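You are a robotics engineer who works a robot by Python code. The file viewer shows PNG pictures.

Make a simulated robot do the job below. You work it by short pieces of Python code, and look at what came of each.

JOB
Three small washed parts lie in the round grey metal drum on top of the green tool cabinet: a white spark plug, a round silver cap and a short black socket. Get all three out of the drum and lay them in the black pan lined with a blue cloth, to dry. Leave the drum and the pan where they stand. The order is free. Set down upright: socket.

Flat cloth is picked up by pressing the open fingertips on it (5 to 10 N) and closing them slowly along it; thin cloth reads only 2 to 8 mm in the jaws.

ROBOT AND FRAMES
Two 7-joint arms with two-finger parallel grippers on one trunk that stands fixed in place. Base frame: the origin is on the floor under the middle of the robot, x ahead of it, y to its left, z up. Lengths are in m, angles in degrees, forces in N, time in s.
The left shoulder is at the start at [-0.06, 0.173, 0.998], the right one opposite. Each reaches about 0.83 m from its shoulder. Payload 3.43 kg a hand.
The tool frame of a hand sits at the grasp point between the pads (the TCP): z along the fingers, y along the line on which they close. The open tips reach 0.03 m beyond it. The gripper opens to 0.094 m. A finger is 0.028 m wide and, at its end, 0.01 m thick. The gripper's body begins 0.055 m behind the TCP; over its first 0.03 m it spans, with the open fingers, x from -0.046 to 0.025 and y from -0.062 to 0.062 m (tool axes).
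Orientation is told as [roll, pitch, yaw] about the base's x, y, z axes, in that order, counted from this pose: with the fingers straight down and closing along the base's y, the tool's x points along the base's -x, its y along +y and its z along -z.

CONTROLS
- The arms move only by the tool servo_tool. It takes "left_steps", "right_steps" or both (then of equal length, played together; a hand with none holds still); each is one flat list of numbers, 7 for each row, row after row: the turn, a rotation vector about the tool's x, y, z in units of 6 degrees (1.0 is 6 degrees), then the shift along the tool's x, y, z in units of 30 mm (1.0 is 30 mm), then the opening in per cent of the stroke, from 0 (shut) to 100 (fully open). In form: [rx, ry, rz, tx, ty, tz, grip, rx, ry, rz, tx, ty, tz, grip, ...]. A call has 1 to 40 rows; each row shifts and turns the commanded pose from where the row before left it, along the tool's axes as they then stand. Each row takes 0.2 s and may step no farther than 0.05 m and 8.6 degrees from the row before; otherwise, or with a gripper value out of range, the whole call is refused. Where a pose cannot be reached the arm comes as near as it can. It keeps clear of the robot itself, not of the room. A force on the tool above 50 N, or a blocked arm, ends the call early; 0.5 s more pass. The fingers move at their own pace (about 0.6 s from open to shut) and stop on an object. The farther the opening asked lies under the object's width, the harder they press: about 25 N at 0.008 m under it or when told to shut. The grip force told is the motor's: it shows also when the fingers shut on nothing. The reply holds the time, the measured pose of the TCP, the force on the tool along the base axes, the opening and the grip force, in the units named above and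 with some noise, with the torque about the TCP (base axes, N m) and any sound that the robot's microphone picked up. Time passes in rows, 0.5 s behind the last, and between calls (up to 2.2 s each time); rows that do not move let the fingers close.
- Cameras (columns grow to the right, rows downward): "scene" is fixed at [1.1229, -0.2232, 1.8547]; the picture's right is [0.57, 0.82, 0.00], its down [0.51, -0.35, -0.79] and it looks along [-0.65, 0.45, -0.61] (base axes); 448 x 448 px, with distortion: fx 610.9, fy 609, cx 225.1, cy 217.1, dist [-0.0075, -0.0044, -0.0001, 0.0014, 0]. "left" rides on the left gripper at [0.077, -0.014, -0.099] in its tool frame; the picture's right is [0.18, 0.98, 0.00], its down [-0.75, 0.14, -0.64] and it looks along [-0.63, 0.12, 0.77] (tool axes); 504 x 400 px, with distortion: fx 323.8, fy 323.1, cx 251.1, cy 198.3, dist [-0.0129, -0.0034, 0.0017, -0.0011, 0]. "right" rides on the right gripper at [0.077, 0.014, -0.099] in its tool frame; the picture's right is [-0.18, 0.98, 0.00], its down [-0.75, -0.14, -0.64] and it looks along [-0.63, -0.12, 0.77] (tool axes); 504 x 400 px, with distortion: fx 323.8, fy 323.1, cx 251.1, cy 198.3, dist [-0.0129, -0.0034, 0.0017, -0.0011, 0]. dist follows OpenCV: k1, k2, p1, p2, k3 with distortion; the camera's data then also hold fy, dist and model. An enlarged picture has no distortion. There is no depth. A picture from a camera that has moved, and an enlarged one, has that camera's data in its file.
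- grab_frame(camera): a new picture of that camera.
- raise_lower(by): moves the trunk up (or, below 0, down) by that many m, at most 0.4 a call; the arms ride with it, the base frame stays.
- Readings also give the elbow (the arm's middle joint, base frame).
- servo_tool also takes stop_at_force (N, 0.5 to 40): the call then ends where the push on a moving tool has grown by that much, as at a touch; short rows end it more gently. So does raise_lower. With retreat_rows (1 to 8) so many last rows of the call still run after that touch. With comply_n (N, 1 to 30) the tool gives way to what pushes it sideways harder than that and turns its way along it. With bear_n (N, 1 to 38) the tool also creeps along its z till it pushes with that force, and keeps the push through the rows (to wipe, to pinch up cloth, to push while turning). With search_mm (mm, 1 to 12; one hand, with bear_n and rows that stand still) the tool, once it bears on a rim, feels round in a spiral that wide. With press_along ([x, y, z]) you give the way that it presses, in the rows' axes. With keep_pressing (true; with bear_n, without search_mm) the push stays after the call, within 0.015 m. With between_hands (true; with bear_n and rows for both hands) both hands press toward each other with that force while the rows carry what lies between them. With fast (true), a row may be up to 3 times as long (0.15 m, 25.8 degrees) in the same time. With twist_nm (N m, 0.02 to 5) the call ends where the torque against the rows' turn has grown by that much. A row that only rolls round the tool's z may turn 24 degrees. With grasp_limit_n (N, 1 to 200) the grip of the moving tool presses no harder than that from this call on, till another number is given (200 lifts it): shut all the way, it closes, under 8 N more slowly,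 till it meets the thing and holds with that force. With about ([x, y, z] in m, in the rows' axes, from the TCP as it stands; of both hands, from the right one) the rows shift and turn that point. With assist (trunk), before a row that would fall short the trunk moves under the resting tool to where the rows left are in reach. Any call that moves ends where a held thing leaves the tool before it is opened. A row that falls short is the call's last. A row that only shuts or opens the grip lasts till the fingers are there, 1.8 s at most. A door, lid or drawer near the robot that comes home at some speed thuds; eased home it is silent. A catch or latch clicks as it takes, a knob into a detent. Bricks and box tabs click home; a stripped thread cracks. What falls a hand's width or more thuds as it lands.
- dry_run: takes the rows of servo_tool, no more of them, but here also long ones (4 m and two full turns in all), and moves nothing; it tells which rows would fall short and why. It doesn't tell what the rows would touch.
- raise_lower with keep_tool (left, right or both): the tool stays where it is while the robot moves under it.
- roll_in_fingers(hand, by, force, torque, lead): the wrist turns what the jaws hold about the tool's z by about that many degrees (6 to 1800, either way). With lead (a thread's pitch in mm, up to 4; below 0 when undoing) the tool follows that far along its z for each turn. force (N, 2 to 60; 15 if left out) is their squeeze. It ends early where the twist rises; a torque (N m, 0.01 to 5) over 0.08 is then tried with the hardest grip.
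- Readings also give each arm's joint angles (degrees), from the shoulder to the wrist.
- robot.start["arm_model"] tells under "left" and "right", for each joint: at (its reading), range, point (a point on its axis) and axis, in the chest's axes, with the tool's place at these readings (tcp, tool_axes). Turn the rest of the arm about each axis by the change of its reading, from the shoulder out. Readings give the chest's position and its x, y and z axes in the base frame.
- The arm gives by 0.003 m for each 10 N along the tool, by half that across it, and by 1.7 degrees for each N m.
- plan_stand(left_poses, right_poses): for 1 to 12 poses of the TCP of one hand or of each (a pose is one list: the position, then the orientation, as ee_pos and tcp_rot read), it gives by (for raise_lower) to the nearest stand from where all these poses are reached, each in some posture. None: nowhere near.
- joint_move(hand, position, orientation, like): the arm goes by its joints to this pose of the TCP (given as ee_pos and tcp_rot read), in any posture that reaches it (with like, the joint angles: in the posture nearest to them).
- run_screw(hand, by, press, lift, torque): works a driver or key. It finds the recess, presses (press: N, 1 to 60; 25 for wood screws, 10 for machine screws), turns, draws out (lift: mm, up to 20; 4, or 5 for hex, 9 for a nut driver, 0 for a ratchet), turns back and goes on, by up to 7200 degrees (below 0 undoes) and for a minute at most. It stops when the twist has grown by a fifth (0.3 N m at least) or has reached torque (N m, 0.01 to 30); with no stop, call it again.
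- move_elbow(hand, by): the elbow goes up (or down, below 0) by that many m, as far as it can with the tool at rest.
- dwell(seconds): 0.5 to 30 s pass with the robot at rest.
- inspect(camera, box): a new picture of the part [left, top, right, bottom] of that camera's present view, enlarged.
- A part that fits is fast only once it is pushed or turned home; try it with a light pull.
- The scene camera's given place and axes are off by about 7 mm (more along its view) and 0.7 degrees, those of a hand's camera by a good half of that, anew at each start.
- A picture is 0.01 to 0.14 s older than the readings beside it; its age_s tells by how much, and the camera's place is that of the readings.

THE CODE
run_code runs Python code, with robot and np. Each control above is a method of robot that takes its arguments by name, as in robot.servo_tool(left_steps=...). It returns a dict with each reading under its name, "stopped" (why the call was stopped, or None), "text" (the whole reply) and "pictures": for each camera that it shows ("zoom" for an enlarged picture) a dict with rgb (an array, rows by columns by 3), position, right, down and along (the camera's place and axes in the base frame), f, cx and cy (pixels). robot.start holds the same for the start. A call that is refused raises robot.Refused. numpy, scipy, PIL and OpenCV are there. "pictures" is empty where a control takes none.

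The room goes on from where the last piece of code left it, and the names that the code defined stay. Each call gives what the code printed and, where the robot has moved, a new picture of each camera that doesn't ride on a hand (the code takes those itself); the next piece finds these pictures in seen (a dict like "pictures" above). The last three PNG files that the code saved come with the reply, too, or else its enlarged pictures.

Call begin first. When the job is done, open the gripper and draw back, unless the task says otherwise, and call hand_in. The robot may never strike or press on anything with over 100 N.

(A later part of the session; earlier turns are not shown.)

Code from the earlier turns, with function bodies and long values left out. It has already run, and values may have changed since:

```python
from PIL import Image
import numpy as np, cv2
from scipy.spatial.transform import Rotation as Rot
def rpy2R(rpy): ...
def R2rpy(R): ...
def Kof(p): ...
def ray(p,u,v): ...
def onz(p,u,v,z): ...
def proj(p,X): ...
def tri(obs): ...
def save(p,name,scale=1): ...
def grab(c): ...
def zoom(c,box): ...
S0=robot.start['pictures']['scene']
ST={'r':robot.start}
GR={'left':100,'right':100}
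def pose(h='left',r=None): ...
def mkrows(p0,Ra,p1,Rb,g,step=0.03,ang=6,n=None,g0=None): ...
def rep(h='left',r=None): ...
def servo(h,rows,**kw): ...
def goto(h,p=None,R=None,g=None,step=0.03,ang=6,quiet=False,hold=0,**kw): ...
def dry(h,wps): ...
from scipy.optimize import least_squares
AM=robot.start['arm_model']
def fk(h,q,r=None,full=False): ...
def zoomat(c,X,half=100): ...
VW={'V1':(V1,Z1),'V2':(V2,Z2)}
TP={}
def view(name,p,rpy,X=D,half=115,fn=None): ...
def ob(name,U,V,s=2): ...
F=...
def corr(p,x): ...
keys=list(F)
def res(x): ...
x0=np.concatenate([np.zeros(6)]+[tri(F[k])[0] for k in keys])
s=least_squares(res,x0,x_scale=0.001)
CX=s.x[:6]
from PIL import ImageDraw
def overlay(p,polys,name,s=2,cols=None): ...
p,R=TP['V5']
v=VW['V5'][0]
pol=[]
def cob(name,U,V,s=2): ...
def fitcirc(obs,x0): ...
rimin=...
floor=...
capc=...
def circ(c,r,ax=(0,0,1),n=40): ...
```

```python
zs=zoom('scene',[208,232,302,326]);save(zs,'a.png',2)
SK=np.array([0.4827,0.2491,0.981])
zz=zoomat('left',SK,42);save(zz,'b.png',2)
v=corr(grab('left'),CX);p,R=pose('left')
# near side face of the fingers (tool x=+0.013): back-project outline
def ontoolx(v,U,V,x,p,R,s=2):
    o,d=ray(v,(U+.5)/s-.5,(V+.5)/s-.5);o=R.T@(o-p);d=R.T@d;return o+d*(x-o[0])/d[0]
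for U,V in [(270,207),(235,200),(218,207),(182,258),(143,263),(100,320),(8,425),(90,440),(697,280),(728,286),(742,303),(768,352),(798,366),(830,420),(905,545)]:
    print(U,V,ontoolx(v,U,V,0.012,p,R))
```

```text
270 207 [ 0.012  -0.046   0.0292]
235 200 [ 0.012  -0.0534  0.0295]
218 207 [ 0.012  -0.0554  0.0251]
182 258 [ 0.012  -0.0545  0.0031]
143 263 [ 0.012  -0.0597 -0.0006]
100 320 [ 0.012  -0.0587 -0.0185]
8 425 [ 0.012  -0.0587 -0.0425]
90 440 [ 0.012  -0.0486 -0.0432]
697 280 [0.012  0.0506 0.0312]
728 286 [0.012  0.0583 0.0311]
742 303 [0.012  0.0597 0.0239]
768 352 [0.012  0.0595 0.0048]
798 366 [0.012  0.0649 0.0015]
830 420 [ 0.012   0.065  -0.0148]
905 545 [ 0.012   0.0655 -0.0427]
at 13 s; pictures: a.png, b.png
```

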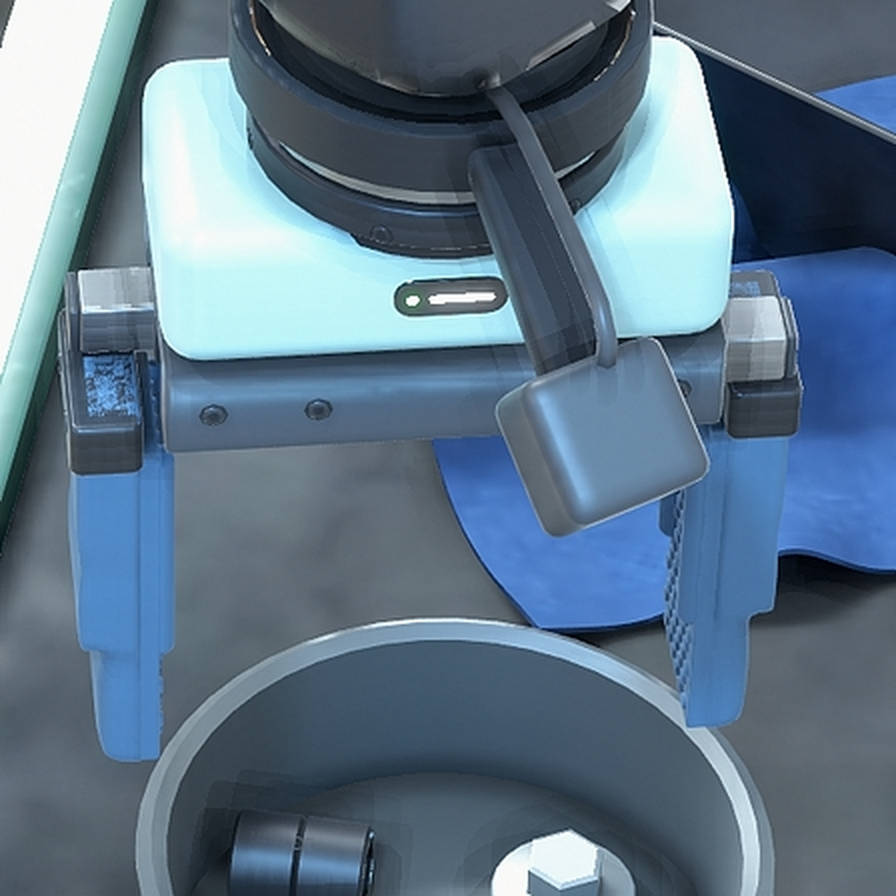

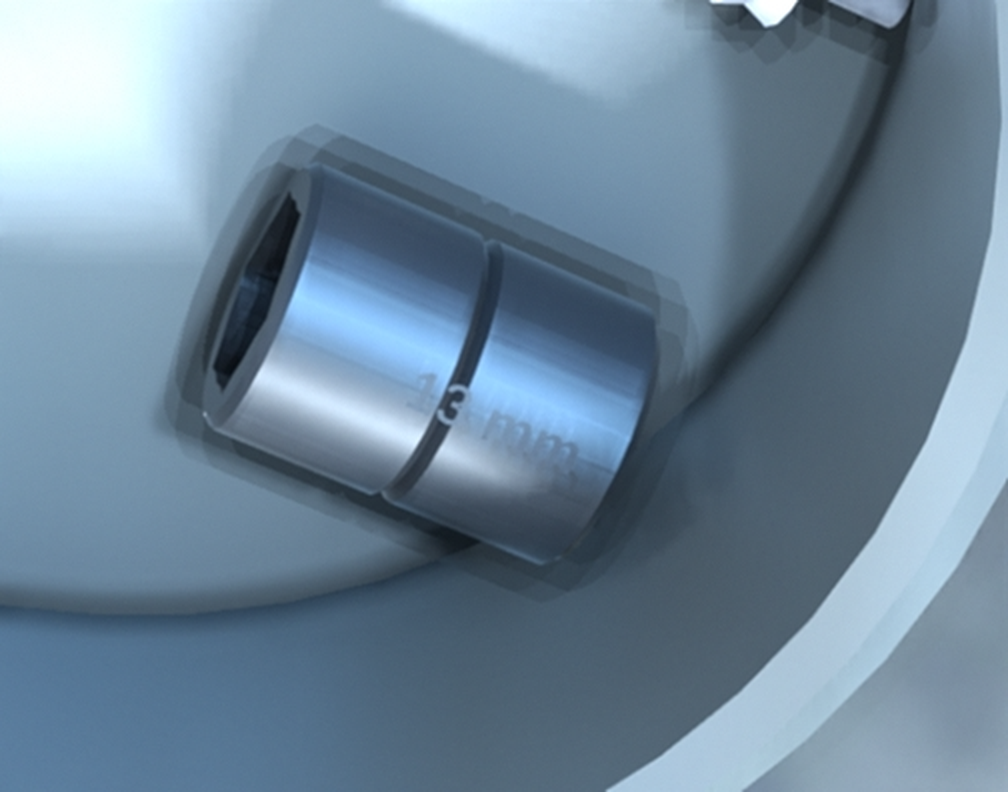

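```python
goto('left',[0.50,0.28,1.16],[0,0,90])
dry('left',[([0.36,0.50,1.19],[0,0,70])])
goto('left',[0.36,0.50,1.19],[0,0,70],hold=2)
P1=corr(grab('left'),CX);save(P1,'a.png',2)
```

```text
left pos [0.4992, 0.2801, 1.1603] rot [-0.2, 0.1, 90.0] F [0.1, -0.3, -0.2] M [0.03, 0.02, -0.01] w 0.0939 gf 0.2 q [-10.7, 37.9, -24.4, 37.0, -4.5, 100.4, 80.1] stopped None
3 rows: every row is in reach
left pos [0.3593, 0.5, 1.191] rot [0.1, -0.4, 70.3] F [0.6, -0.4, -0.3] M [-0.02, 0.06, 0.01] w 0.0939 gf 0.0 q [13.2, 21.5, -26.1, 44.6, -4.6, 100.4, 31.7] stopped None
at 19 s; pictures: scene, a.png
```

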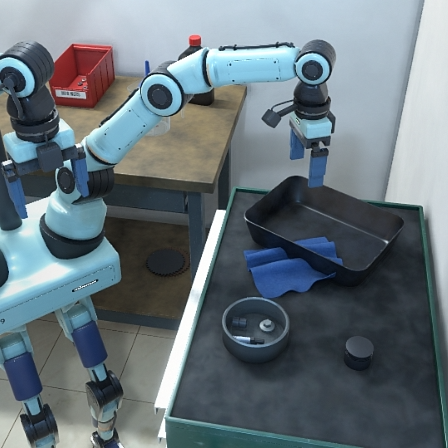

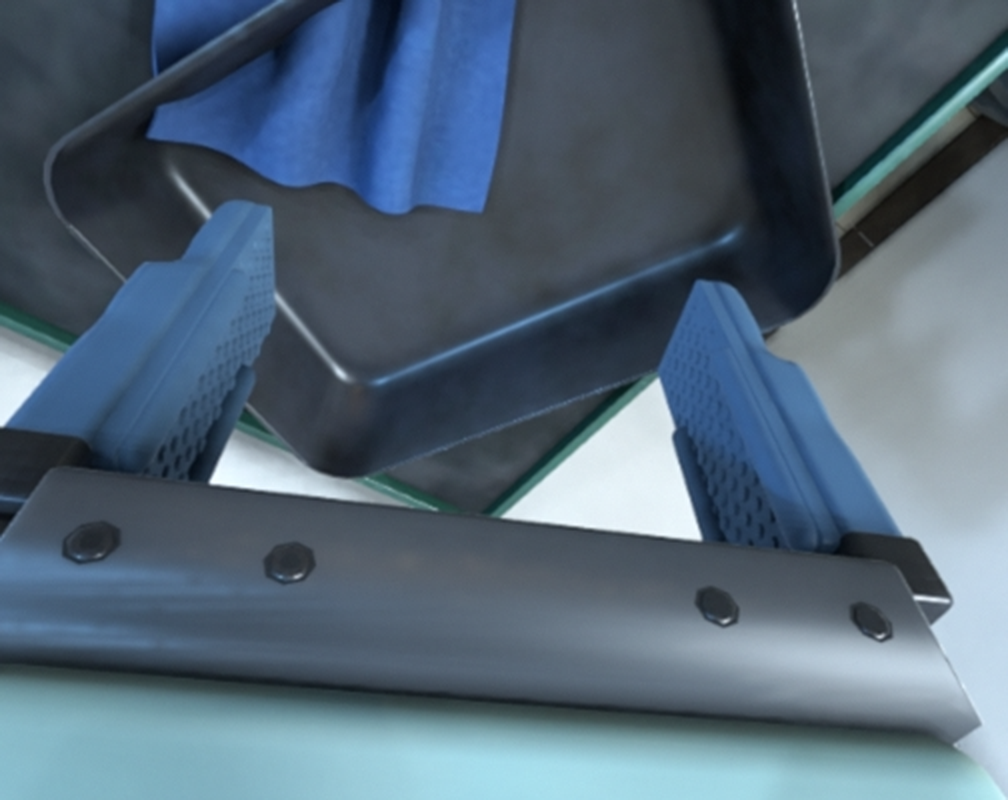

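```python
goto('left',[0.33,0.42,1.22],[0,0,80],hold=2)
P2=corr(grab('left'),CX);save(P2,'a.png',2)
dry('left',[([0.28,0.54,1.20],[0,0,10])])
goto('left',[0.28,0.54,1.20],[0,0,10],hold=2)
P3=corr(grab('left'),CX);save(P3,'b.png',2)
```

```text
left pos [0.3322, 0.4189, 1.2205] rot [0.2, -0.1, 79.7] F [0.7, 0.6, -0.1] M [0.02, -0.01, 0.0] w 0.0939 gf 0.1 q [-3.6, 6.8, -24.1, 64.5, -14.8, 98.3, 55.3] stopped None
5 rows: every row is in reach
left pos [0.2777, 0.5414, 1.1977] rot [-0.5, 0.1, 10.1] F [-0.6, 0.8, -0.6] M [0.01, 0.02, 0.03] w 0.0939 gf 0.1 q [19.7, 12.0, -26.9, 54.3, -5.4, 98.1, -37.5] stopped None
at 23 s; pictures: scene, a.png, b.png
```

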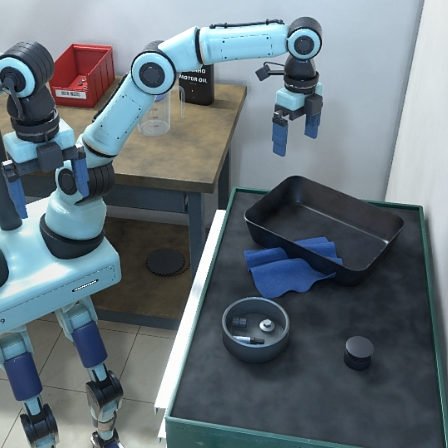

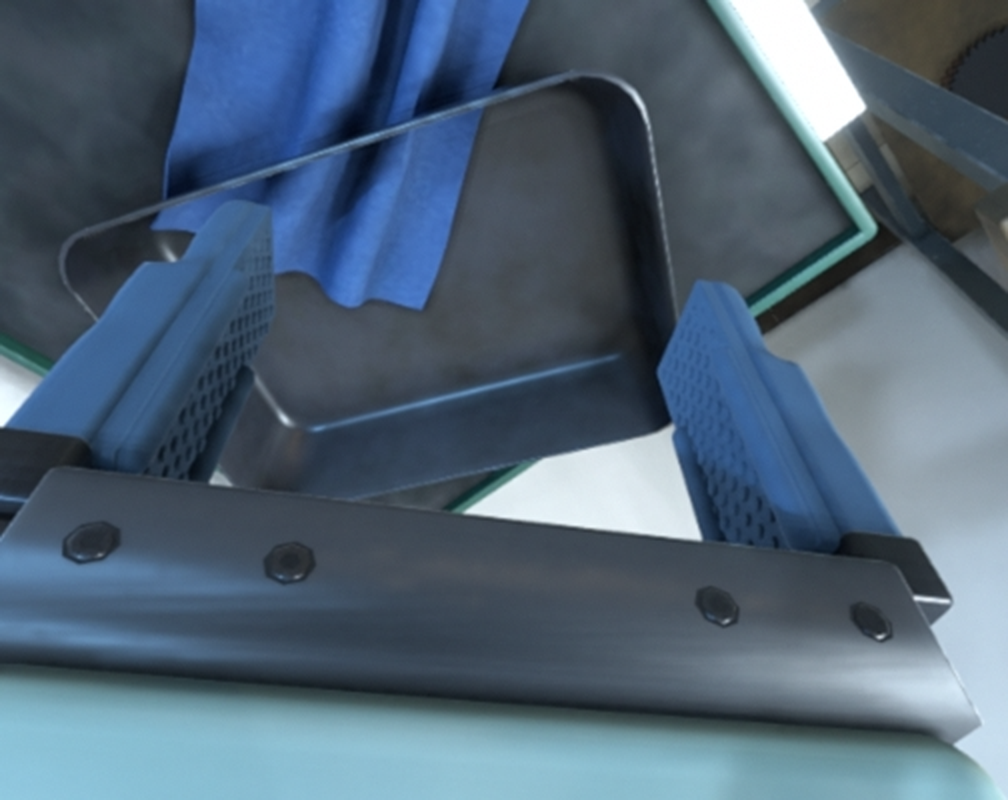

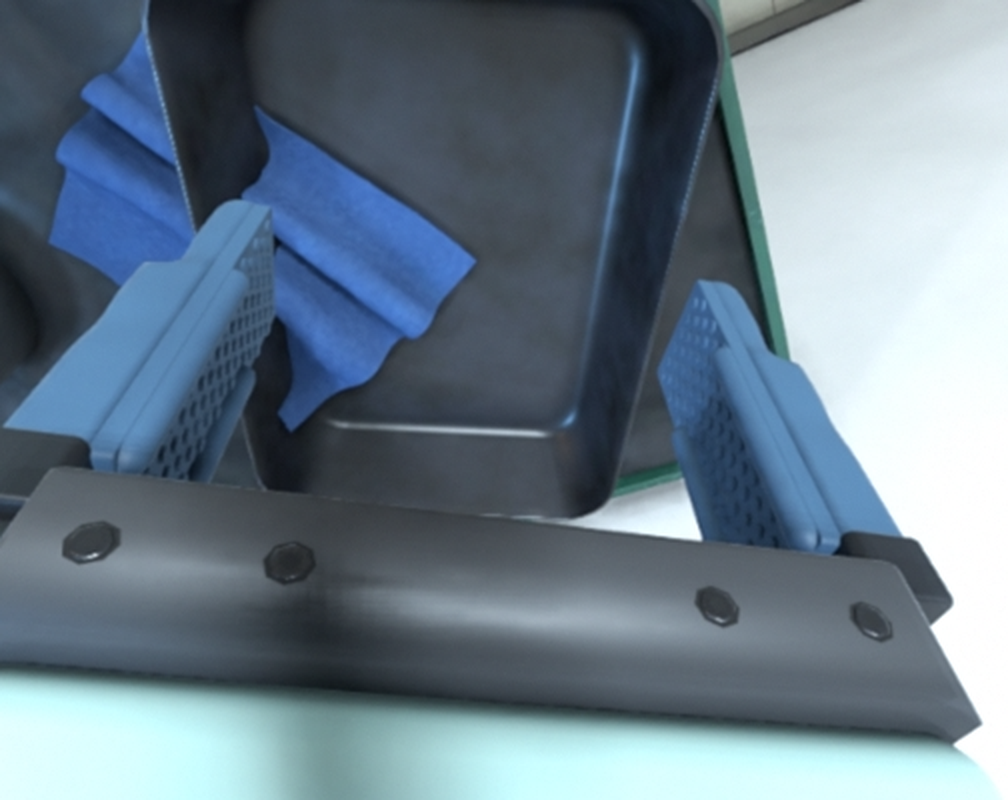

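```python
def o2(p,U,V,s=2): return p,(U+.5)/s-.5,(V+.5)/s-.5
print('cloth corner in pan',tri([o2(P1,483,212),o2(P2,422,310),o2(P3,476,262)]))
print('cloth corner 2',tri([o2(P1,147,137),o2(P2,152,228),o2(P3,290,431)]))
rp=[o2(P1,*a) for a in [(45,180),(125,277),(345,476),(500,428),(655,374),(838,260),(815,110),(797,10),(200,48),(100,113)]]+[o2(P2,*a) for a in [(60,260),(165,205),(400,126),(590,72),(648,120),(668,260),(600,445),(400,491),(95,318)]]+[o2(P3,*a) for a in [(146,30),(170,130),(192,220),(258,470),(400,505),(580,517),(630,420),(680,220),(723,50)]]
def sdrr(q,x):
    c,s_=np.cos(x[3]),np.sin(x[3]);d=q[:2]-x[:2];l=np.abs([c*d[0]+s_*d[1],-s_*d[0]+c*d[1]])-(np.array(x[4:6])-x[6])
    return np.linalg.norm(np.maximum(l,0))+min(max(l),0)-x[6]
s=least_squares(lambda x:[sdrr(onz(p,u,v,x[2]),x) for p,u,v in rp],[0.36,0.56,1.03,0.2,0.15,0.11,0.03],x_scale=0.01)
PAN=s.x;print(PAN,np.degrees(PAN[3]),np.round(np.array(s.fun)*1000,1))
def topdown(p,z,x0=0.15,x1=0.75,y0=0.1,y1=0.8,res=0.001):
    xs=np.arange(x0,x1,res);ys=np.arange(y1,y0,-res);X,Y=np.meshgrid(xs,ys)
    P=np.stack([X.ravel(),Y.ravel(),np.full(X.size,z)],1)
    uv=proj(p,P).astype(np.float32).reshape(X.shape+(2,))
    im=cv2.remap(np.ascontiguousarray(p['rgb']),uv[...,0],uv[...,1],cv2.INTER_LINEAR)
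    im=Image.fromarray(im);dr=ImageDraw.Draw(im)
    for x in np.arange(np.ceil(x0*20)/20,x1,0.05):
        for y in np.arange(np.ceil(y0*20)/20,y1,0.05):
            a,b=(x-x0)/res,(y1-y)/res;dr.ellipse([a-1,b-1,a+1,b+1],fill='yellow')
            if abs(x*10-round(x*10))<1e-6 and abs(y*10-round(y*10))<1e-6: dr.text((a+2,b),f"{x:.1f},{y:.1f}",fill='yellow')
    return im
topdown(P3,0.97).save('a.png');topdown(P2,0.97).save('b.png');topdown(S0,0.966,0.1,1.0,-0.1,0.9,0.0012).save('c.png')
```

```text
cloth corner in pan (array([0.3747, 0.5656, 0.9686]), [0.0003, 0.0003, 0.0001])
cloth corner 2 (array([0.5073, 0.4926, 1.007 ]), [0.0008, 0.0003, 0.0007])
[0.3789 0.5492 1.0301 0.3067 0.1471 0.1085 0.0252] 17.57242990395547 [ 1.5  1.  -1.6 -0.1  0.8 -1.   0.2  0.1  0.8  0.6  1.4 -1.3 -0.  -1.7
  0.9  0.3 -0.5  2.8  3.2 -0.1  0.3  0.5 -0.8 -5.2 -0.5 -0.6 -0.9 -0. ]
at 23 s; pictures: a.png, b.png, c.png
```

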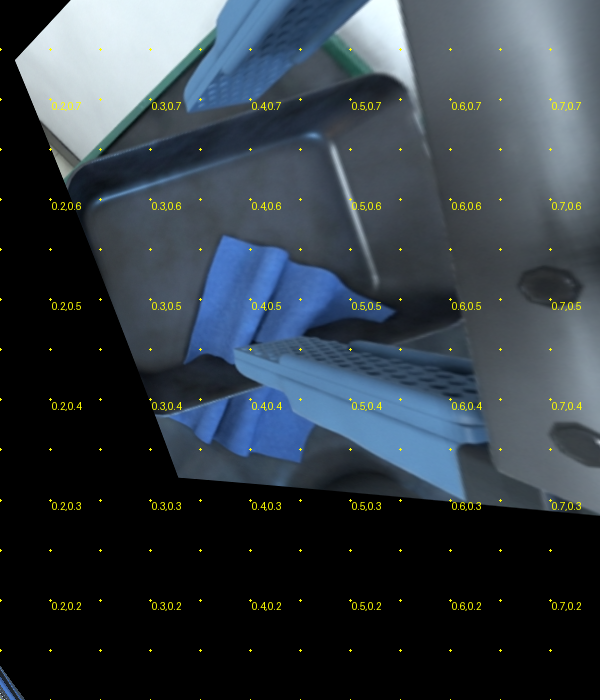

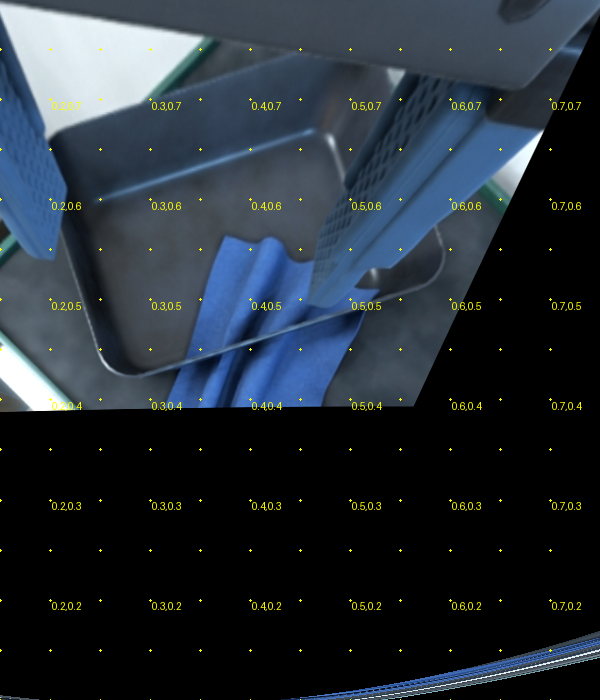

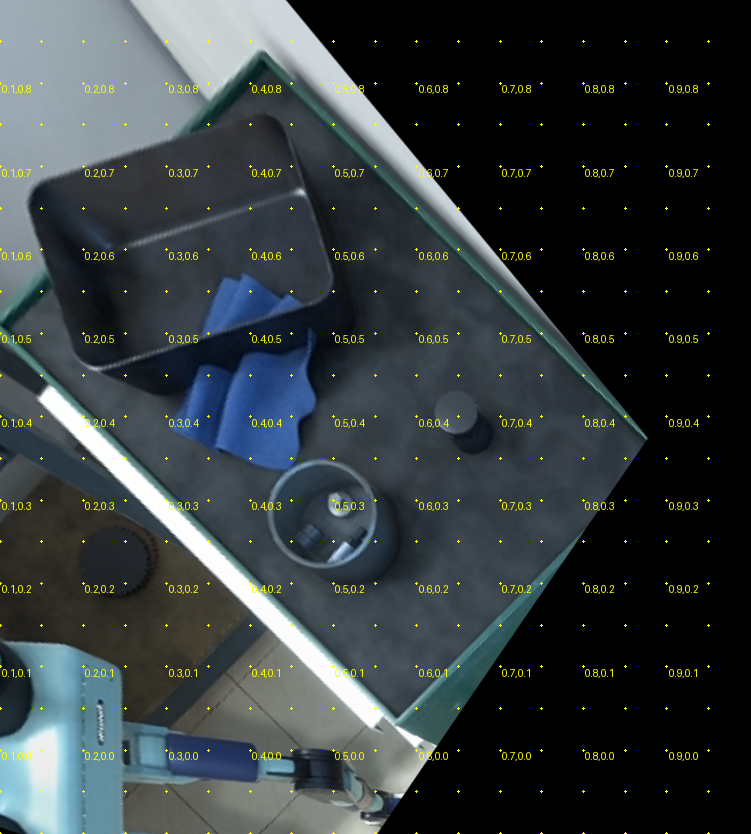

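```python
def panw(u,v,z=0.97):
    c,s_=np.cos(PAN[3]),np.sin(PAN[3]);return np.array([PAN[0]+c*u-s_*v,PAN[1]+s_*u+c*v,z])
def Rt(psi,tilt=0):
    # tilt>0: hand leans to the camera's side (camera beneath); tilt<0: camera on top
    return rpy2R([0,-tilt,psi])
R=Rt(46,42);print('z',R[:,2],'x',R[:,0])
def ik(h,p,R,q0=None,ns=30):
    rng=np.array(AM[h]['range']);sols=[];rs=np.random.RandomState(0)
    for i in range(ns):
        q=np.array(q0) if (q0 is not None and i==0) else rng[:,0]+(rng[:,1]-rng[:,0])*(0.2+0.6*rs.rand(7))
        def f(q):
            P,RR=fk(h,q);return np.concatenate([(P-p)*1000,np.degrees(Rot.from_matrix(RR.T@R).as_rotvec())*5])
        s=least_squares(f,np.clip(q,rng[:,0]+1,rng[:,1]-1),bounds=(rng[:,0],rng[:,1]),max_nfev=40)
        if s.cost<0.5: sols.append(s.x)
    return sols
for (u,v,psi) in [(0.03,0.05,-72),(0.03,0.05,-100),(0.0,0.05,-90),(-0.04,0.045,-60)]:
    R=Rt(psi,-48);tip=panw(u,v,0.985);p=tip-R[:,2]*0.03
    print(u,v,psi,p)
    dry('left',[(p+[0,0,0.12],Rt(psi,0)),(p+[0,0,0.12],R),(p,R)])
R=Rt(46,42);p=np.array([0.53,0.275,0.982])-R[:,2]*0.03
dry('left',[(p+[0,0,0.12],Rt(46,0)),(p+[0,0,0.12],R),(p,R)])
dry('left',[([0.485,0.25,1.1],Rt(46,0)),([0.485,0.25,1.0],Rt(46,0)),([0.52,0.265,1.08],Rt(-44,0)),([0.53,0.275,1.08],Rt(-134,0)),([0.53,0.275,1.0],Rt(-134,0))])
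```

```text
z [ 0.4648  0.4813 -0.7431] x [-0.5162 -0.5346 -0.6691]
0.03 0.05 -72 [0.3993 0.5848 1.0051]
12 rows: left hand would fall short: row 5, 6, 7 (row 5: the arm is stretched; short by 0.017 m and 10.0 degrees; another posture of the arm reaches the last pose; with assist the robot looks for a place from which the rows are in reach)
0.03 0.05 -100 [0.3886 0.584  1.0051]
14 rows: left hand would fall short: row 7, 8 (row 7: the arm is stretched; short by 0.009 m and 7.0 degrees; another posture of the arm reaches the last pose; with assist the robot looks for a place from which the rows are in reach)
0.0 0.05 -90 [0.3639 0.5746 1.0051]
13 rows: every row is in reach
-0.04 0.045 -60 [0.3384 0.5608 1.0051]
11 rows: every row is in reach
9 rows: every row is in reach
21 rows: every row is in reach
at 23 s; pictures: scene
```

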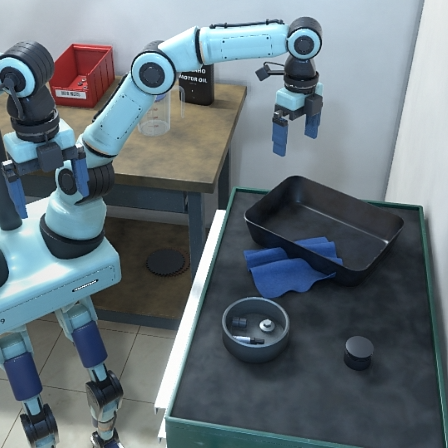

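```python
print('fold',tri([o2(P1,395,213),o2(P2,350,307),o2(P3,415,338)]))
def gotox(h,p,R,tol=0.0012,**kw):
    # go, then correct the remaining error once or twice
    r=goto(h,p,R,quiet=True,hold=1,**kw)
    for i in range(2):
        if r['stopped']: break
        q,Rq=pose(h);RR=rpy2R(R) if np.shape(R)==(3,) else R
        if np.linalg.norm(q-p)<tol and np.degrees(Rot.from_matrix(Rq.T@RR).magnitude())<0.6: break
        r=goto(h,p,R,quiet=True,hold=1)
    rep(h);return r
def fingers(p,R,w,dz=0):
    out=[]
    for sg in (-1,1):
        out.append([p+R@np.array(a) for a in [[0.014,sg*w/2,0.03+dz],[0.014,sg*(w/2+0.01),0.03+dz],[-0.014,sg*(w/2+0.01),0.03+dz],[-0.014,sg*w/2,0.03+dz],[0.014,sg*w/2,0.03+dz]]])
    return out
goto('left',[0.45,0.33,1.15],[0,0,70],g=39)
gotox('left',np.array([0.516,0.2855,1.07]),[0,0,90])
zz=corr(zoomat('left',[0.516,0.275,1.0],130),CX);p,R=pose('left');w=ST['r']['left_grip_width']
overlay(zz,fingers(p,R,w)+fingers(p,R,w,p[2]-0.03-0.974)+[circ(capc[:3],capc[3]),circ(rimin[:3],rimin[3])],'a.png',2)
```

```text
fold (array([0.4125, 0.5444, 1.0026]), [0.0003, 0.0015, 0.0014])
left pos [0.4519, 0.3285, 1.1497] rot [0.0, -0.2, 70.0] F [0.4, -0.4, -0.4] M [-0.01, -0.04, 0.0] w 0.0367 gf 0.0 q [-9.5, 24.7, -23.6, 58.2, -9.2, 90.7, 57.0] stopped None
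left pos [0.5152, 0.2854, 1.0703] rot [0.0, 0.1, 90.0] F [0.1, -0.5, 0.4] M [0.03, -0.02, 0.03] w 0.0367 gf 0.1 q [-9.8, 38.5, -25.3, 53.1, -3.6, 83.8, 79.9] stopped None
at 27 s; pictures: scene, a.png
```

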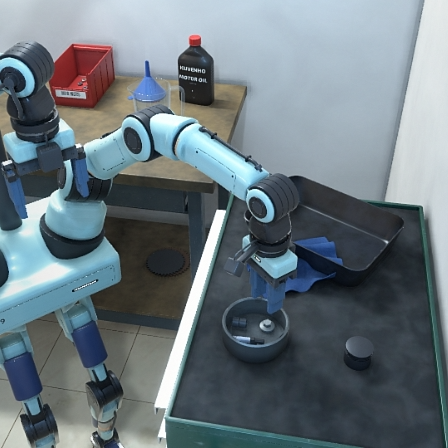

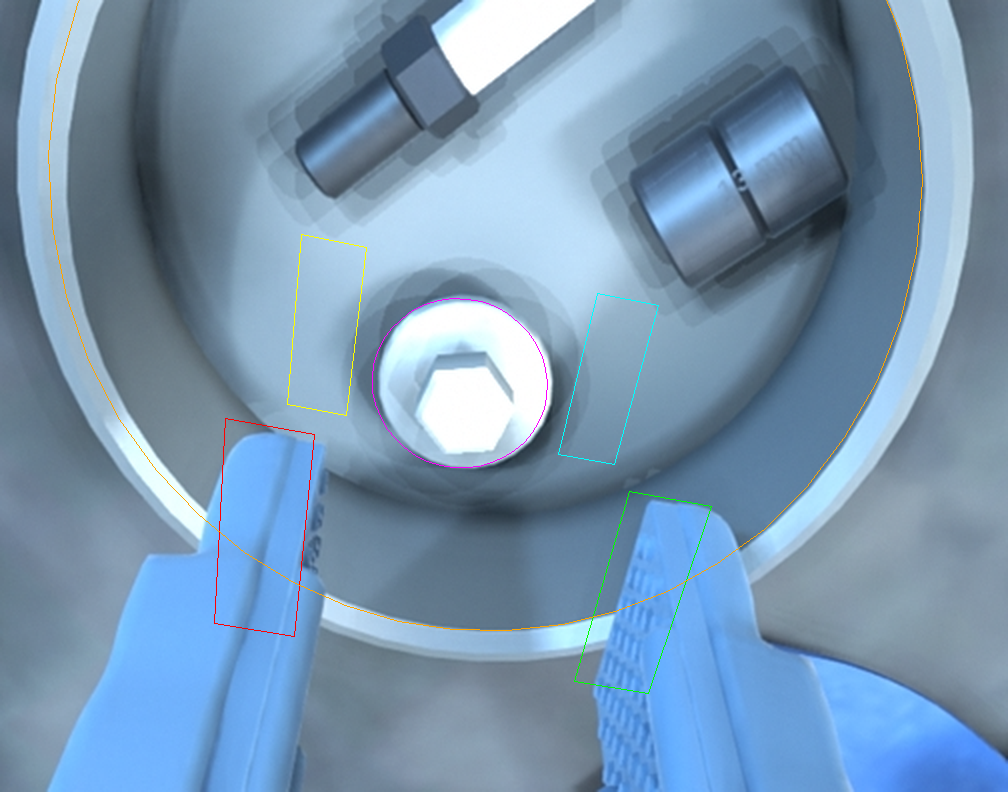

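```python
gotox('left',np.array([0.5168,0.286,1.045]),[0,0,90])
r=goto('left',[0.5168,0.286,1.008],[0,0,90],step=0.005,stop_at_force=5)
if not r['stopped']:
    r=goto('left',[0.5168,0.286,0.995],[0,0,90],step=0.001,stop_at_force=4)
print(r['text'])
zz=corr(zoomat('left',[0.516,0.285,0.985],130),CX);save(zz,'a.png',2)
```

```text
left pos [0.5165, 0.286, 1.0454] rot [0.0, 0.1, 90.0] F [1.0, -0.6, 0.5] M [0.03, 0.01, 0.02] w 0.0367 gf 0.1 q [-9.1, 39.2, -25.2, 56.4, -3.4, 79.7, 79.8] stopped None
left pos [0.5167, 0.2867, 1.0081] rot [0.0, 0.1, 90.0] F [-0.6, -0.6, 0.4] M [0.03, 0.01, 0.02] w 0.0367 gf 0.0 q [-8.4, 40.2, -25.1, 61.6, -3.1, 73.3, 79.7] stopped None
left pos [0.5169, 0.2877, 0.9953] rot [0.1, -0.3, 89.9] F [0.2, 0.3, 1.7] M [-0.02, -0.03, -0.03] w 0.0367 gf 0.1 q [-8.3, 40.7, -25.3, 62.8, -3.3, 71.6, 79.9] stopped stopped in row 14 (left hand): the force on the tool changed by as much as was asked; the commanded pose now lies on the row's line, as far along as the tool got
clock: 33.9
left_ee_pos: [0.5169, 0.2877, 0.9953]
left_tcp_rot: [0.1, -0.3, 89.9]
left_contact_force: [0.2, 0.3, 1.7]
left_moment: [-0.02, -0.03, -0.03]
left_grip_width: 0.0367
left_gripper_force: 0.1
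left_joint angles: [-8.3, 40.7, -25.3, 62.8, -3.3, 71.6, 79.9]
left_elbow: [0.2296, 0.2309, 1.2598]
right_ee_pos: [0.297, 0.0013, 1.2824]
right_tcp_rot: [-0.1, 0.0, 0.0]
right_contact_force: [-0.8, 0.8, -0.1]
right_moment: [0.02, 0.03, 0.0]
right_grip_width: 0.0937
right_gripper_force: 0.0
right_joint angles: [-50.8, 18.7, -4.2, 65.6, -16.0, 107.3, 42.8]
right_elbow: [0.088, -0.1766, 1.37]
left joints allow a turn about the tool's z of: [270.0, -120.0]
trunk travel left (down, up): [-0.335, 0.0]
chest position: [-0.0509, -0.0001, 1.0613]
chest axes: [[0.9977, 0.0, -0.0678], [0.0, 1.0, 0.0], [0.0678, 0.0, 0.9977]]
stopped in row 14 (left hand): the force on the tool changed by as much as was asked; the commanded pose now lies on the row's line, as far along as the tool got
at 34 s; pictures: scene, a.png
```

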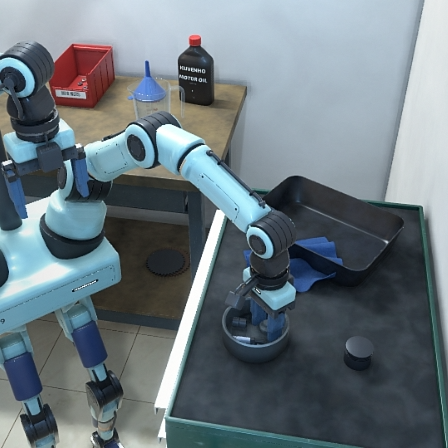

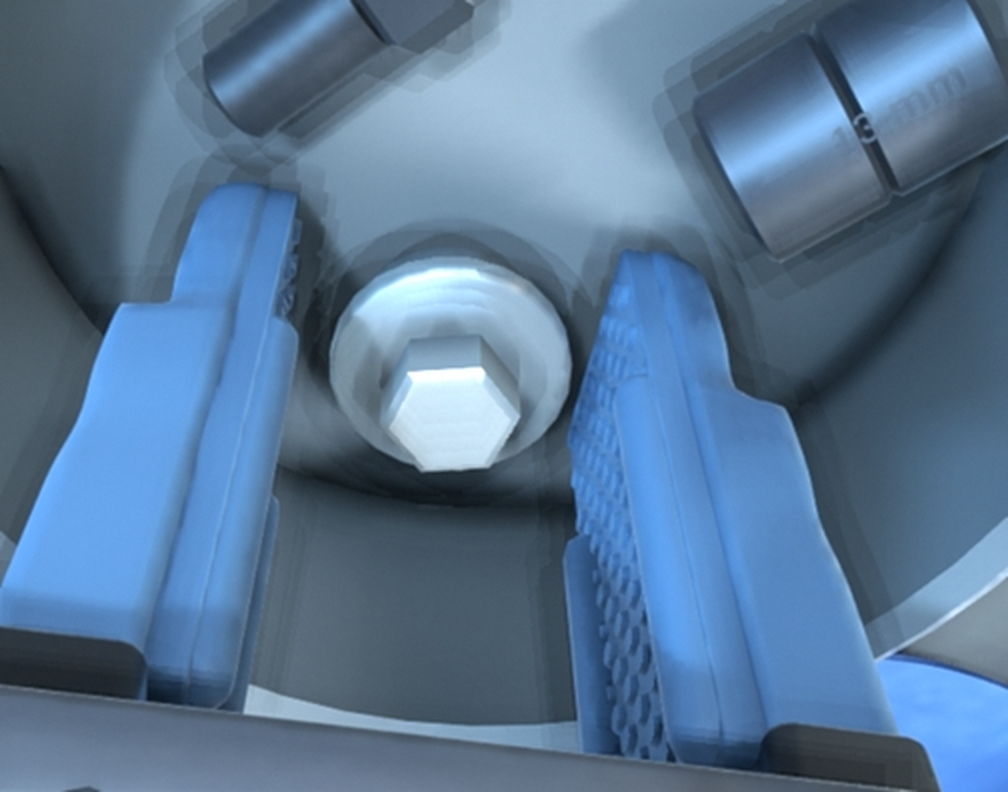

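```python
ZT=0.9955
Zc=zz; TPc=pose('left')
def rel(h,d,n=1,g=None,hold=0,**kw):
    # shift by d (base axes) from the commanded pose
    p,R=pose(h)
    if g is not None: GR[h]=g
    t=R.T@np.array(d,float)/n/0.03
    r=servo(h,[[0,0,0,*t,GR[h]]]*n+[[0,0,0,0,0,0,GR[h]]]*hold,**kw);rep(h);return r
rel('left',[-0.0007,0,0.002],hold=1)
rel('left',[0,0,0],g=0,hold=3,grasp_limit_n=18)
rel('left',[0,0,0.02],n=4,hold=1)
zz=zoom('left',[130,90,390,296]);save(zz,'a.png',2)
```

```text
left pos [0.5174, 0.2866, 0.9982] rot [0.1, -0.3, 89.9] F [-0.3, 0.3, 0.3] M [0.01, 0.02, -0.03] w 0.0367 gf 0.0 q [-8.6, 40.3, -25.4, 63.2, -3.5, 71.6, 79.9] stopped None
left pos [0.5177, 0.2867, 0.998] rot [0.1, -0.3, 89.9] F [-0.7, 0.1, -1.0] M [0.0, -0.03, 0.02] w 0.027 gf 14.8 q [-8.5, 40.4, -25.3, 63.1, -3.5, 71.6, 79.9] stopped None
left pos [0.5168, 0.2874, 1.0182] rot [0.1, -0.3, 89.9] F [-1.1, 1.2, -0.6] M [-0.01, -0.01, -0.01] w 0.027 gf 14.5 q [-9.1, 39.7, -25.4, 60.7, -3.6, 74.8, 80.0] stopped None
at 38 s; pictures: scene, a.png
```

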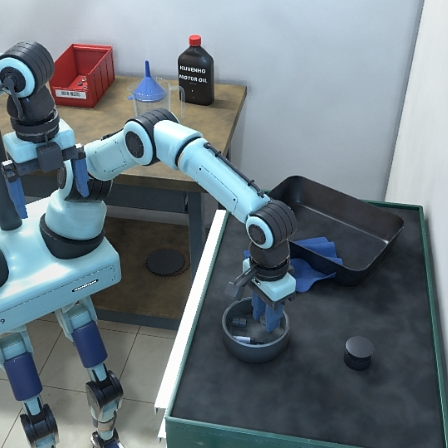

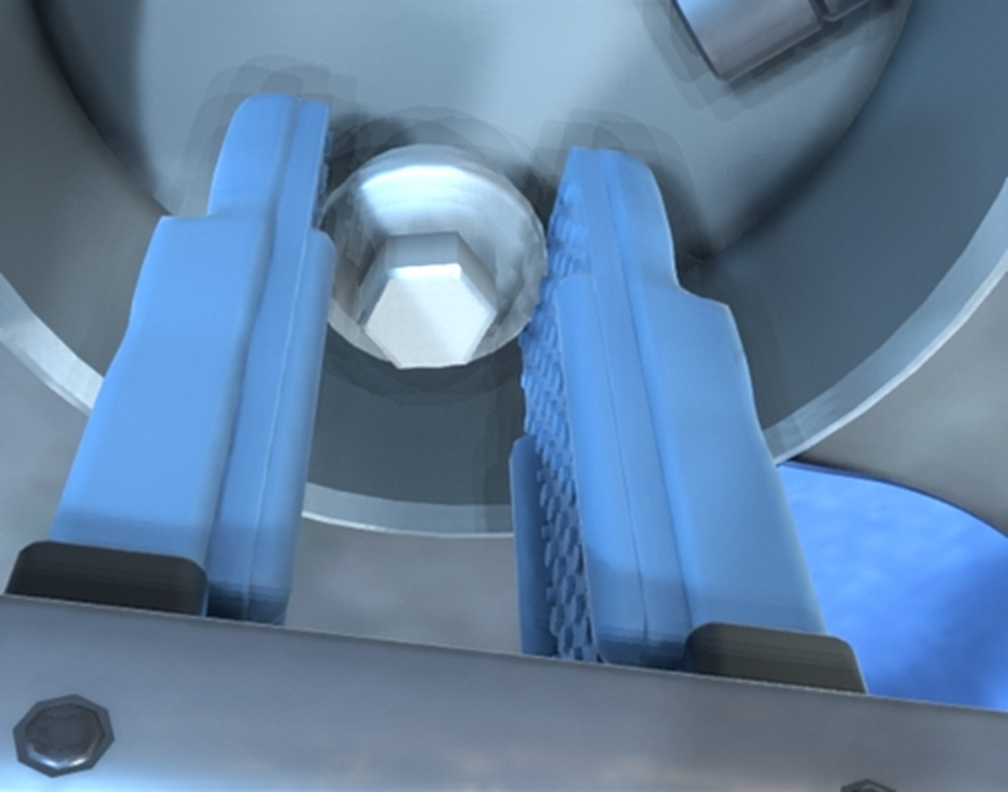

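```python
goto('left',[0.5168,0.287,1.12],[0,0,90],step=0.015)
c=panw(-0.095,0.035);print(c)
goto('left',[c[0],c[1],1.12],[0,0,60],step=0.025)
gotox('left',np.array([c[0],c[1],1.03]),[0,0,60],step=0.015)
save(grab('left'),'a.png',1.5)
```

```text
left pos [0.5165, 0.2872, 1.1191] rot [0.1, -0.3, 89.9] F [0.3, -0.2, -0.2] M [0.02, 0.0, 0.0] w 0.027 gf 14.3 q [-9.2, 40.6, -25.2, 39.8, -3.4, 94.9, 79.3] stopped None
[0.2778 0.5539 0.97  ]
left pos [0.2782, 0.5527, 1.1172] rot [-0.1, 0.2, 60.3] F [-0.4, -0.1, -0.8] M [-0.02, -0.03, 0.03] w 0.027 gf 14.1 q [18.2, 12.0, -31.8, 70.0, -3.8, 82.1, 11.0] stopped None
left pos [0.2779, 0.5534, 1.0297] rot [-0.1, -0.2, 60.1] F [0.1, 0.4, 0.2] M [0.01, -0.01, 0.03] w 0.027 gf 14.0 q [20.5, 14.7, -31.8, 82.9, -2.0, 66.3, 9.5] stopped None
at 46 s; pictures: scene, a.png
```

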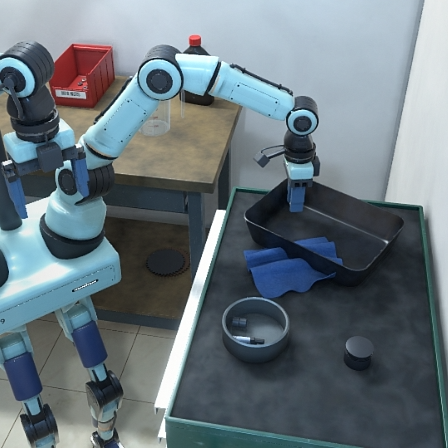

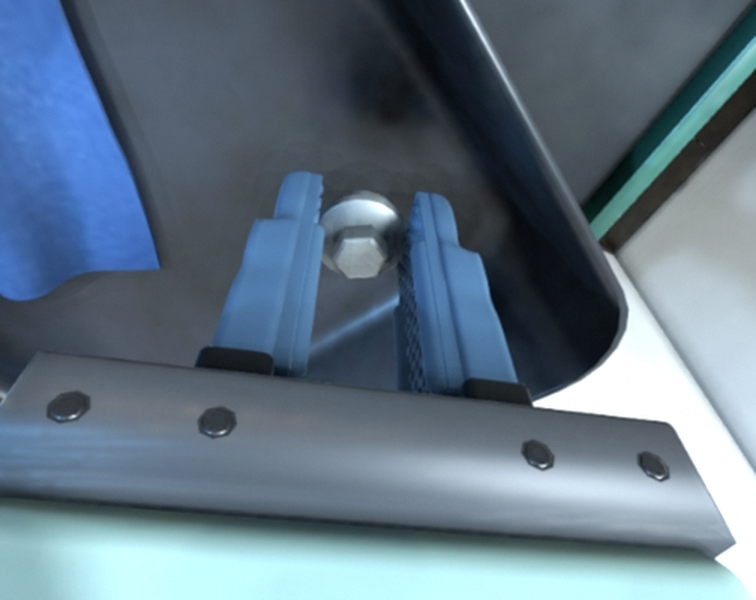

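```python
c=panw(-0.087,0.035)
goto('left',[c[0],c[1],1.015],[0,0,60],step=0.005,stop_at_force=4)
r=goto('left',[c[0],c[1],0.985],[0,0,60],step=0.001,stop_at_force=3)
r=robot.dwell(seconds=0.6);ST['r']=r;rep()
zz=zoom('left',[130,90,390,296]);save(zz,'a.png',2)
```

```text
left pos [0.2855, 0.5566, 1.0138] rot [0.0, 0.4, 60.0] F [-1.0, -0.8, -0.3] M [0.03, -0.01, -0.01] w 0.027 gf 14.6 q [21.8, 17.5, -31.5, 81.5, -0.4, 65.6, 8.7] stopped None
left pos [0.2863, 0.5568, 0.9952] rot [-0.1, -0.3, 60.0] F [0.0, -0.1, 1.0] M [-0.03, -0.04, 0.02] w 0.027 gf 14.6 q [22.2, 18.4, -31.4, 83.9, 0.0, 61.9, 8.5] stopped stopped in row 22 (left hand): the force on the tool changed by as much as was asked; the commanded pose now lies on the row's line, as far along as the tool got
left pos [0.2864, 0.5568, 0.9952] rot [0.0, -0.3, 60.0] F [-0.7, -0.2, 0.3] M [0.04, 0.01, -0.03] w 0.027 gf 14.1 q [22.2, 18.4, -31.4, 83.9, 0.0, 62.0, 8.5] stopped None
at 53 s; pictures: scene, a.png
```

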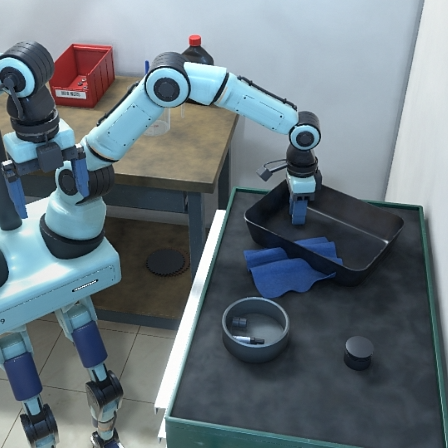

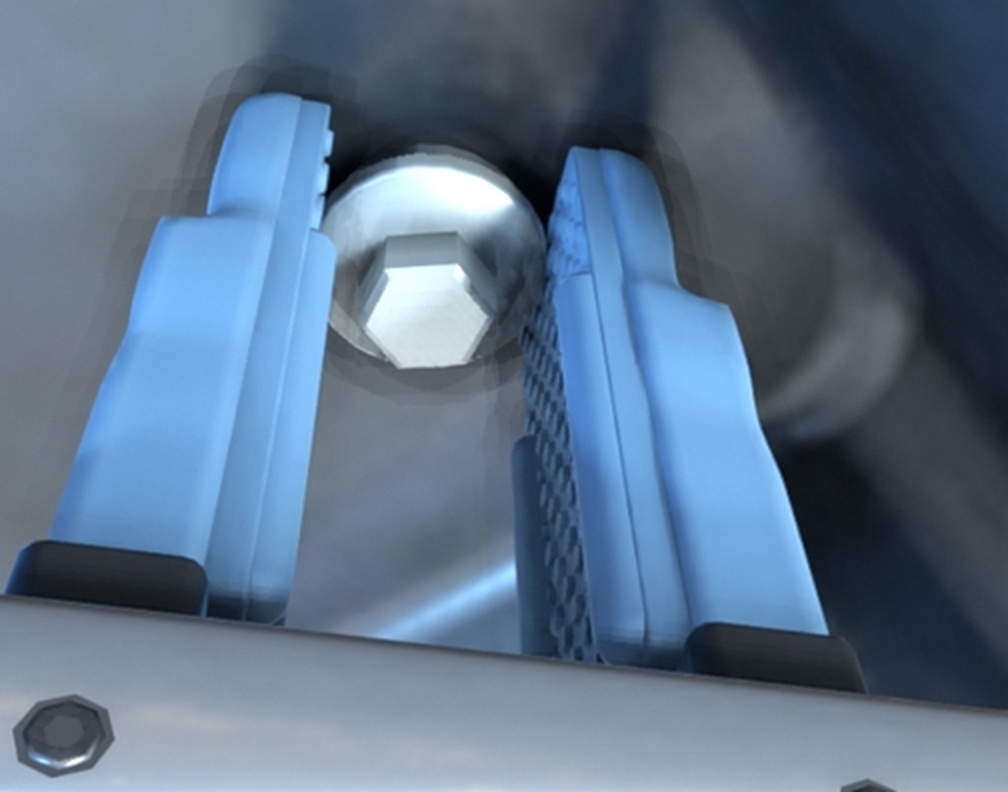

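```python
rel('left',[0,0,0],g=40,hold=3)
rel('left',[0,0,0.03],n=5)
rel('left',[0,0,0.09],n=5,hold=1)
save(grab('left'),'a.png',1.5)
a_=np.array([0.5434-0.4958,0.2604-0.2117]);print(np.degrees(np.arctan2(a_[1],a_[0])),np.linalg.norm(a_))
goto('left',[0.50,0.26,1.12],[0,0,46],g=25,step=0.03)
gotox('left',np.array([0.524,0.241,1.07]),[0,0,46])
zz=zoomat('left',[0.51,0.24,0.985],130);Z6=zz;TP6=pose('left');save(zz,'b.png',2)
```

```text
left pos [0.2864, 0.5568, 0.9952] rot [0.0, -0.3, 60.0] F [0.5, 0.1, 0.9] M [0.02, 0.02, -0.01] w 0.0378 gf 0.1 q [22.2, 18.4, -31.4, 83.9, 0.0, 62.0, 8.5] stopped None
left pos [0.2864, 0.5573, 1.0259] rot [0.0, -0.3, 60.0] F [0.4, 0.0, -0.5] M [-0.02, 0.0, 0.03] w 0.0378 gf 0.1 q [21.1, 16.5, -31.5, 81.0, -1.2, 66.6, 9.4] stopped None
left pos [0.2868, 0.5567, 1.1144] rot [-0.1, -0.2, 59.9] F [0.1, -0.2, 0.0] M [0.0, 0.01, 0.02] w 0.0378 gf 0.0 q [19.3, 13.8, -31.3, 68.0, -2.9, 82.2, 10.5] stopped None
45.65444046278787 0.06809882524684255
left pos [0.4992, 0.2613, 1.1213] rot [0.3, 0.1, 46.3] F [-0.3, 0.5, -0.8] M [-0.03, 0.03, 0.01] w 0.0238 gf 0.0 q [-10.7, 34.1, -17.2, 51.7, -10.3, 90.5, 41.8] stopped None
left pos [0.5244, 0.241, 1.0691] rot [0.1, 0.2, 46.1] F [0.4, -0.1, -1.6] M [0.0, -0.02, -0.02] w 0.0238 gf 0.1 q [-10.1, 40.0, -16.6, 51.7, -9.3, 85.0, 43.6] stopped None
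at 62 s; pictures: scene, a.png, b.png
```

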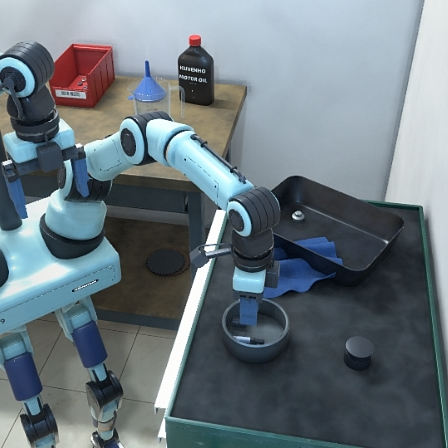

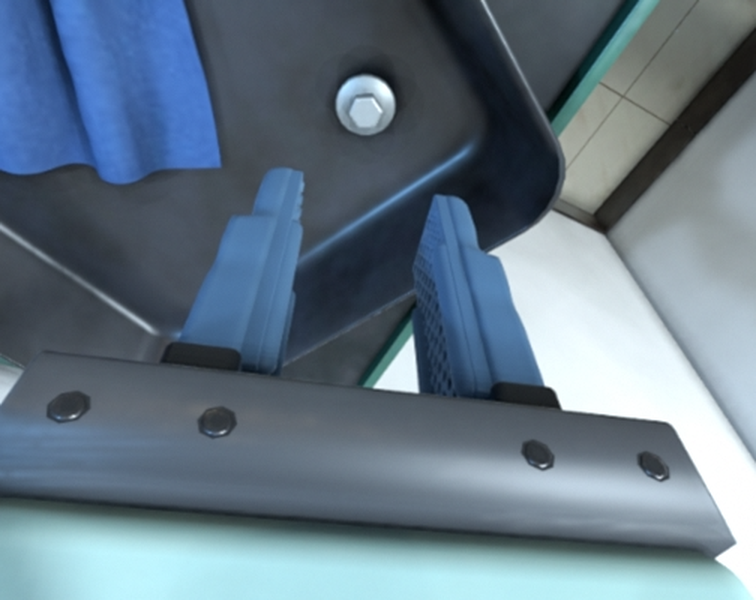

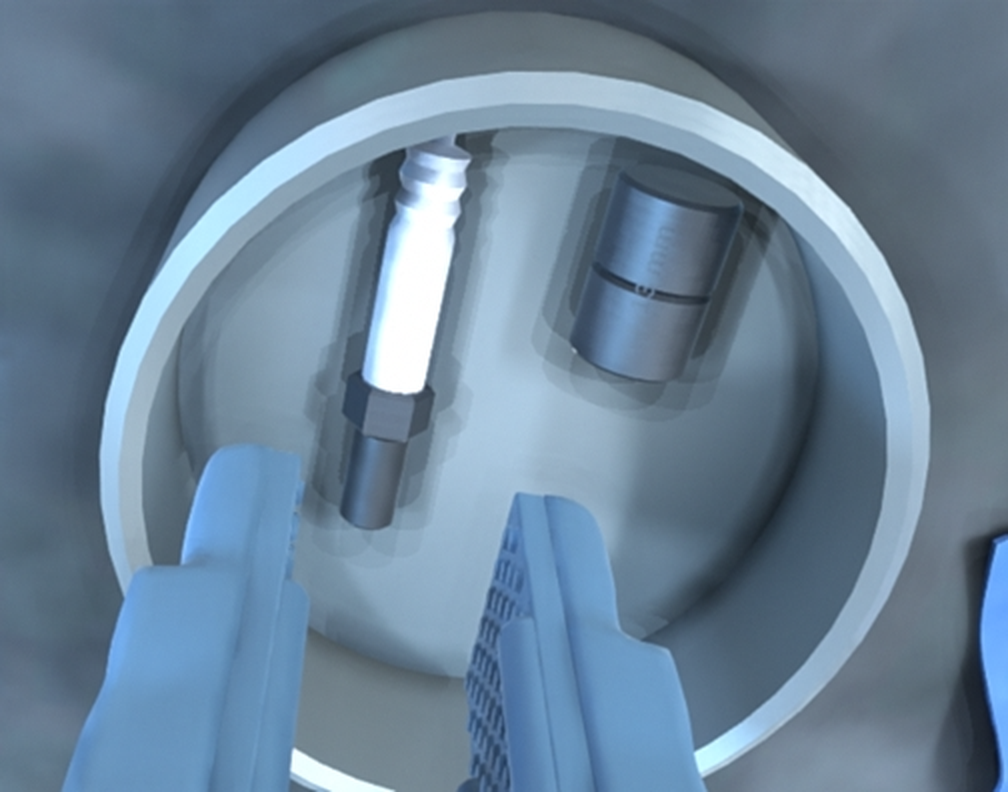

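```python
VW['V6']=(None,Z6)
# undo the old correction on Zc
def uncorr(q,x):
    Rn=np.stack([q['right'],q['down'],q['along']],1);Rc=Rn@Rot.from_rotvec(x[3:6]).as_matrix().T
    p=dict(q);p['position']=q['position']-Rc@x[:3];p['right'],p['down'],p['along']=Rc.T;return p
VW['V7']=(None,uncorr(Zc,CX))
P1r,P2r,P3r=[uncorr(p,CX) for p in (P1,P2,P3)]
F['hex'].append(ob('V7',452,417));F['mark']+= [ob('V7',864,129),ob('V6',644,291)];F['thr'].append(ob('V6',366,514))
F['cc']=[o2(P1r,483,212),o2(P2r,422,310),o2(P3r,476,262)]
keys=list(F)
flo=[ob('V2',158,200),ob('V2',490,551),ob('V2',785,220),ob('V3',178,370),ob('V3',480,663),ob('V3',757,370),ob('V5',143,230),ob('V5',470,555),ob('V5',759,280),ob('V4',440,580),ob('V6',178,360),ob('V6',820,330),ob('V6',450,678),ob('V7',470,506)]
def res2(x,wz):
    out=list(res(x[:-4]))
    c=x[-4:]
    out+=[1000*(np.linalg.norm(onz(corr(p,x),u,v,c[2])[:2]-c[:2])-c[3]) for p,u,v in flo]
    out.append(wz*1000*(c[2]-0.9660))
    return np.array(out)
for wz in (0,1):
    x0=np.concatenate([CX]+[tri(F[k])[0] for k in keys]+[floor])
    s=least_squares(res2,x0,x_scale=0.001,args=(wz,));print(s.cost,s.x[:3],np.degrees(s.x[3:6]),s.x[-4:])
    for k in keys: print('  ',k,tri([(corr(p,s.x),u,v) for p,u,v in F[k]]))
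CX2=s.x[:6].copy();FL=s.x[-4:].copy()
zz=corr(Z6,CX2);p,R=TP6;w=0.0238
overlay(zz,fingers(p,R,w)+fingers(p,R,w,p[2]-0.03-0.968)+[circ(FL[:3],FL[3]),circ(FL[:3]+[0,0,0.038],FL[3])],'a.png',2)
```

```text
4.039051679323958 [ 0.0047  0.003  -0.002 ] [-0.0013  0.3413 -0.5124] [0.5163 0.2607 0.9716 0.055 ]
   hex (array([0.516 , 0.2884, 0.9886]), [0.0004, 0.0001, 0.0004, 0.0004, 0.0005, 0.0003])
   cloth (array([0.4495, 0.333 , 0.9705]), [0.0004, 0.0003, 0.0003, 0.0003])
   mark (array([0.4845, 0.2471, 0.9909]), [0.0003, 0.0006, 0.0004, 0.0002, 0.0006, 0.0007])
   term (array([0.4958, 0.2115, 0.9762]), [0.0003, 0.0002, 0.0])
   thr (array([0.5434, 0.2605, 0.9791]), [0.0005, 0.0004, 0.0004, 0.0005, 0.0004, 0.0001])
   cc (array([0.3746, 0.5657, 0.9691]), [0.0004, 0.0003, 0.0001])
5.217728354616927 [ 0.0046  0.0007 -0.0004] [ 0.0144  0.4186 -0.5269] [0.516  0.2609 0.9664 0.0556]
   hex (array([0.5158, 0.2887, 0.9842]), [0.0006, 0.0, 0.0006, 0.0004, 0.0006, 0.0003])
   cloth (array([0.4488, 0.3335, 0.966 ]), [0.0005, 0.0005, 0.0003, 0.0004])
   mark (array([0.484 , 0.2471, 0.9863]), [0.0002, 0.0008, 0.0002, 0.0003, 0.0004, 0.0008])
   term (array([0.4955, 0.2111, 0.9711]), [0.0002, 0.0001, 0.0])
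   thr (array([0.5435, 0.2607, 0.9745]), [0.0007, 0.0004, 0.0007, 0.0006, 0.0005, 0.0002])
   cc (array([0.3743, 0.5658, 0.9648]), [0.0006, 0.0004, 0.0003])
at 62 s; pictures: a.png
```

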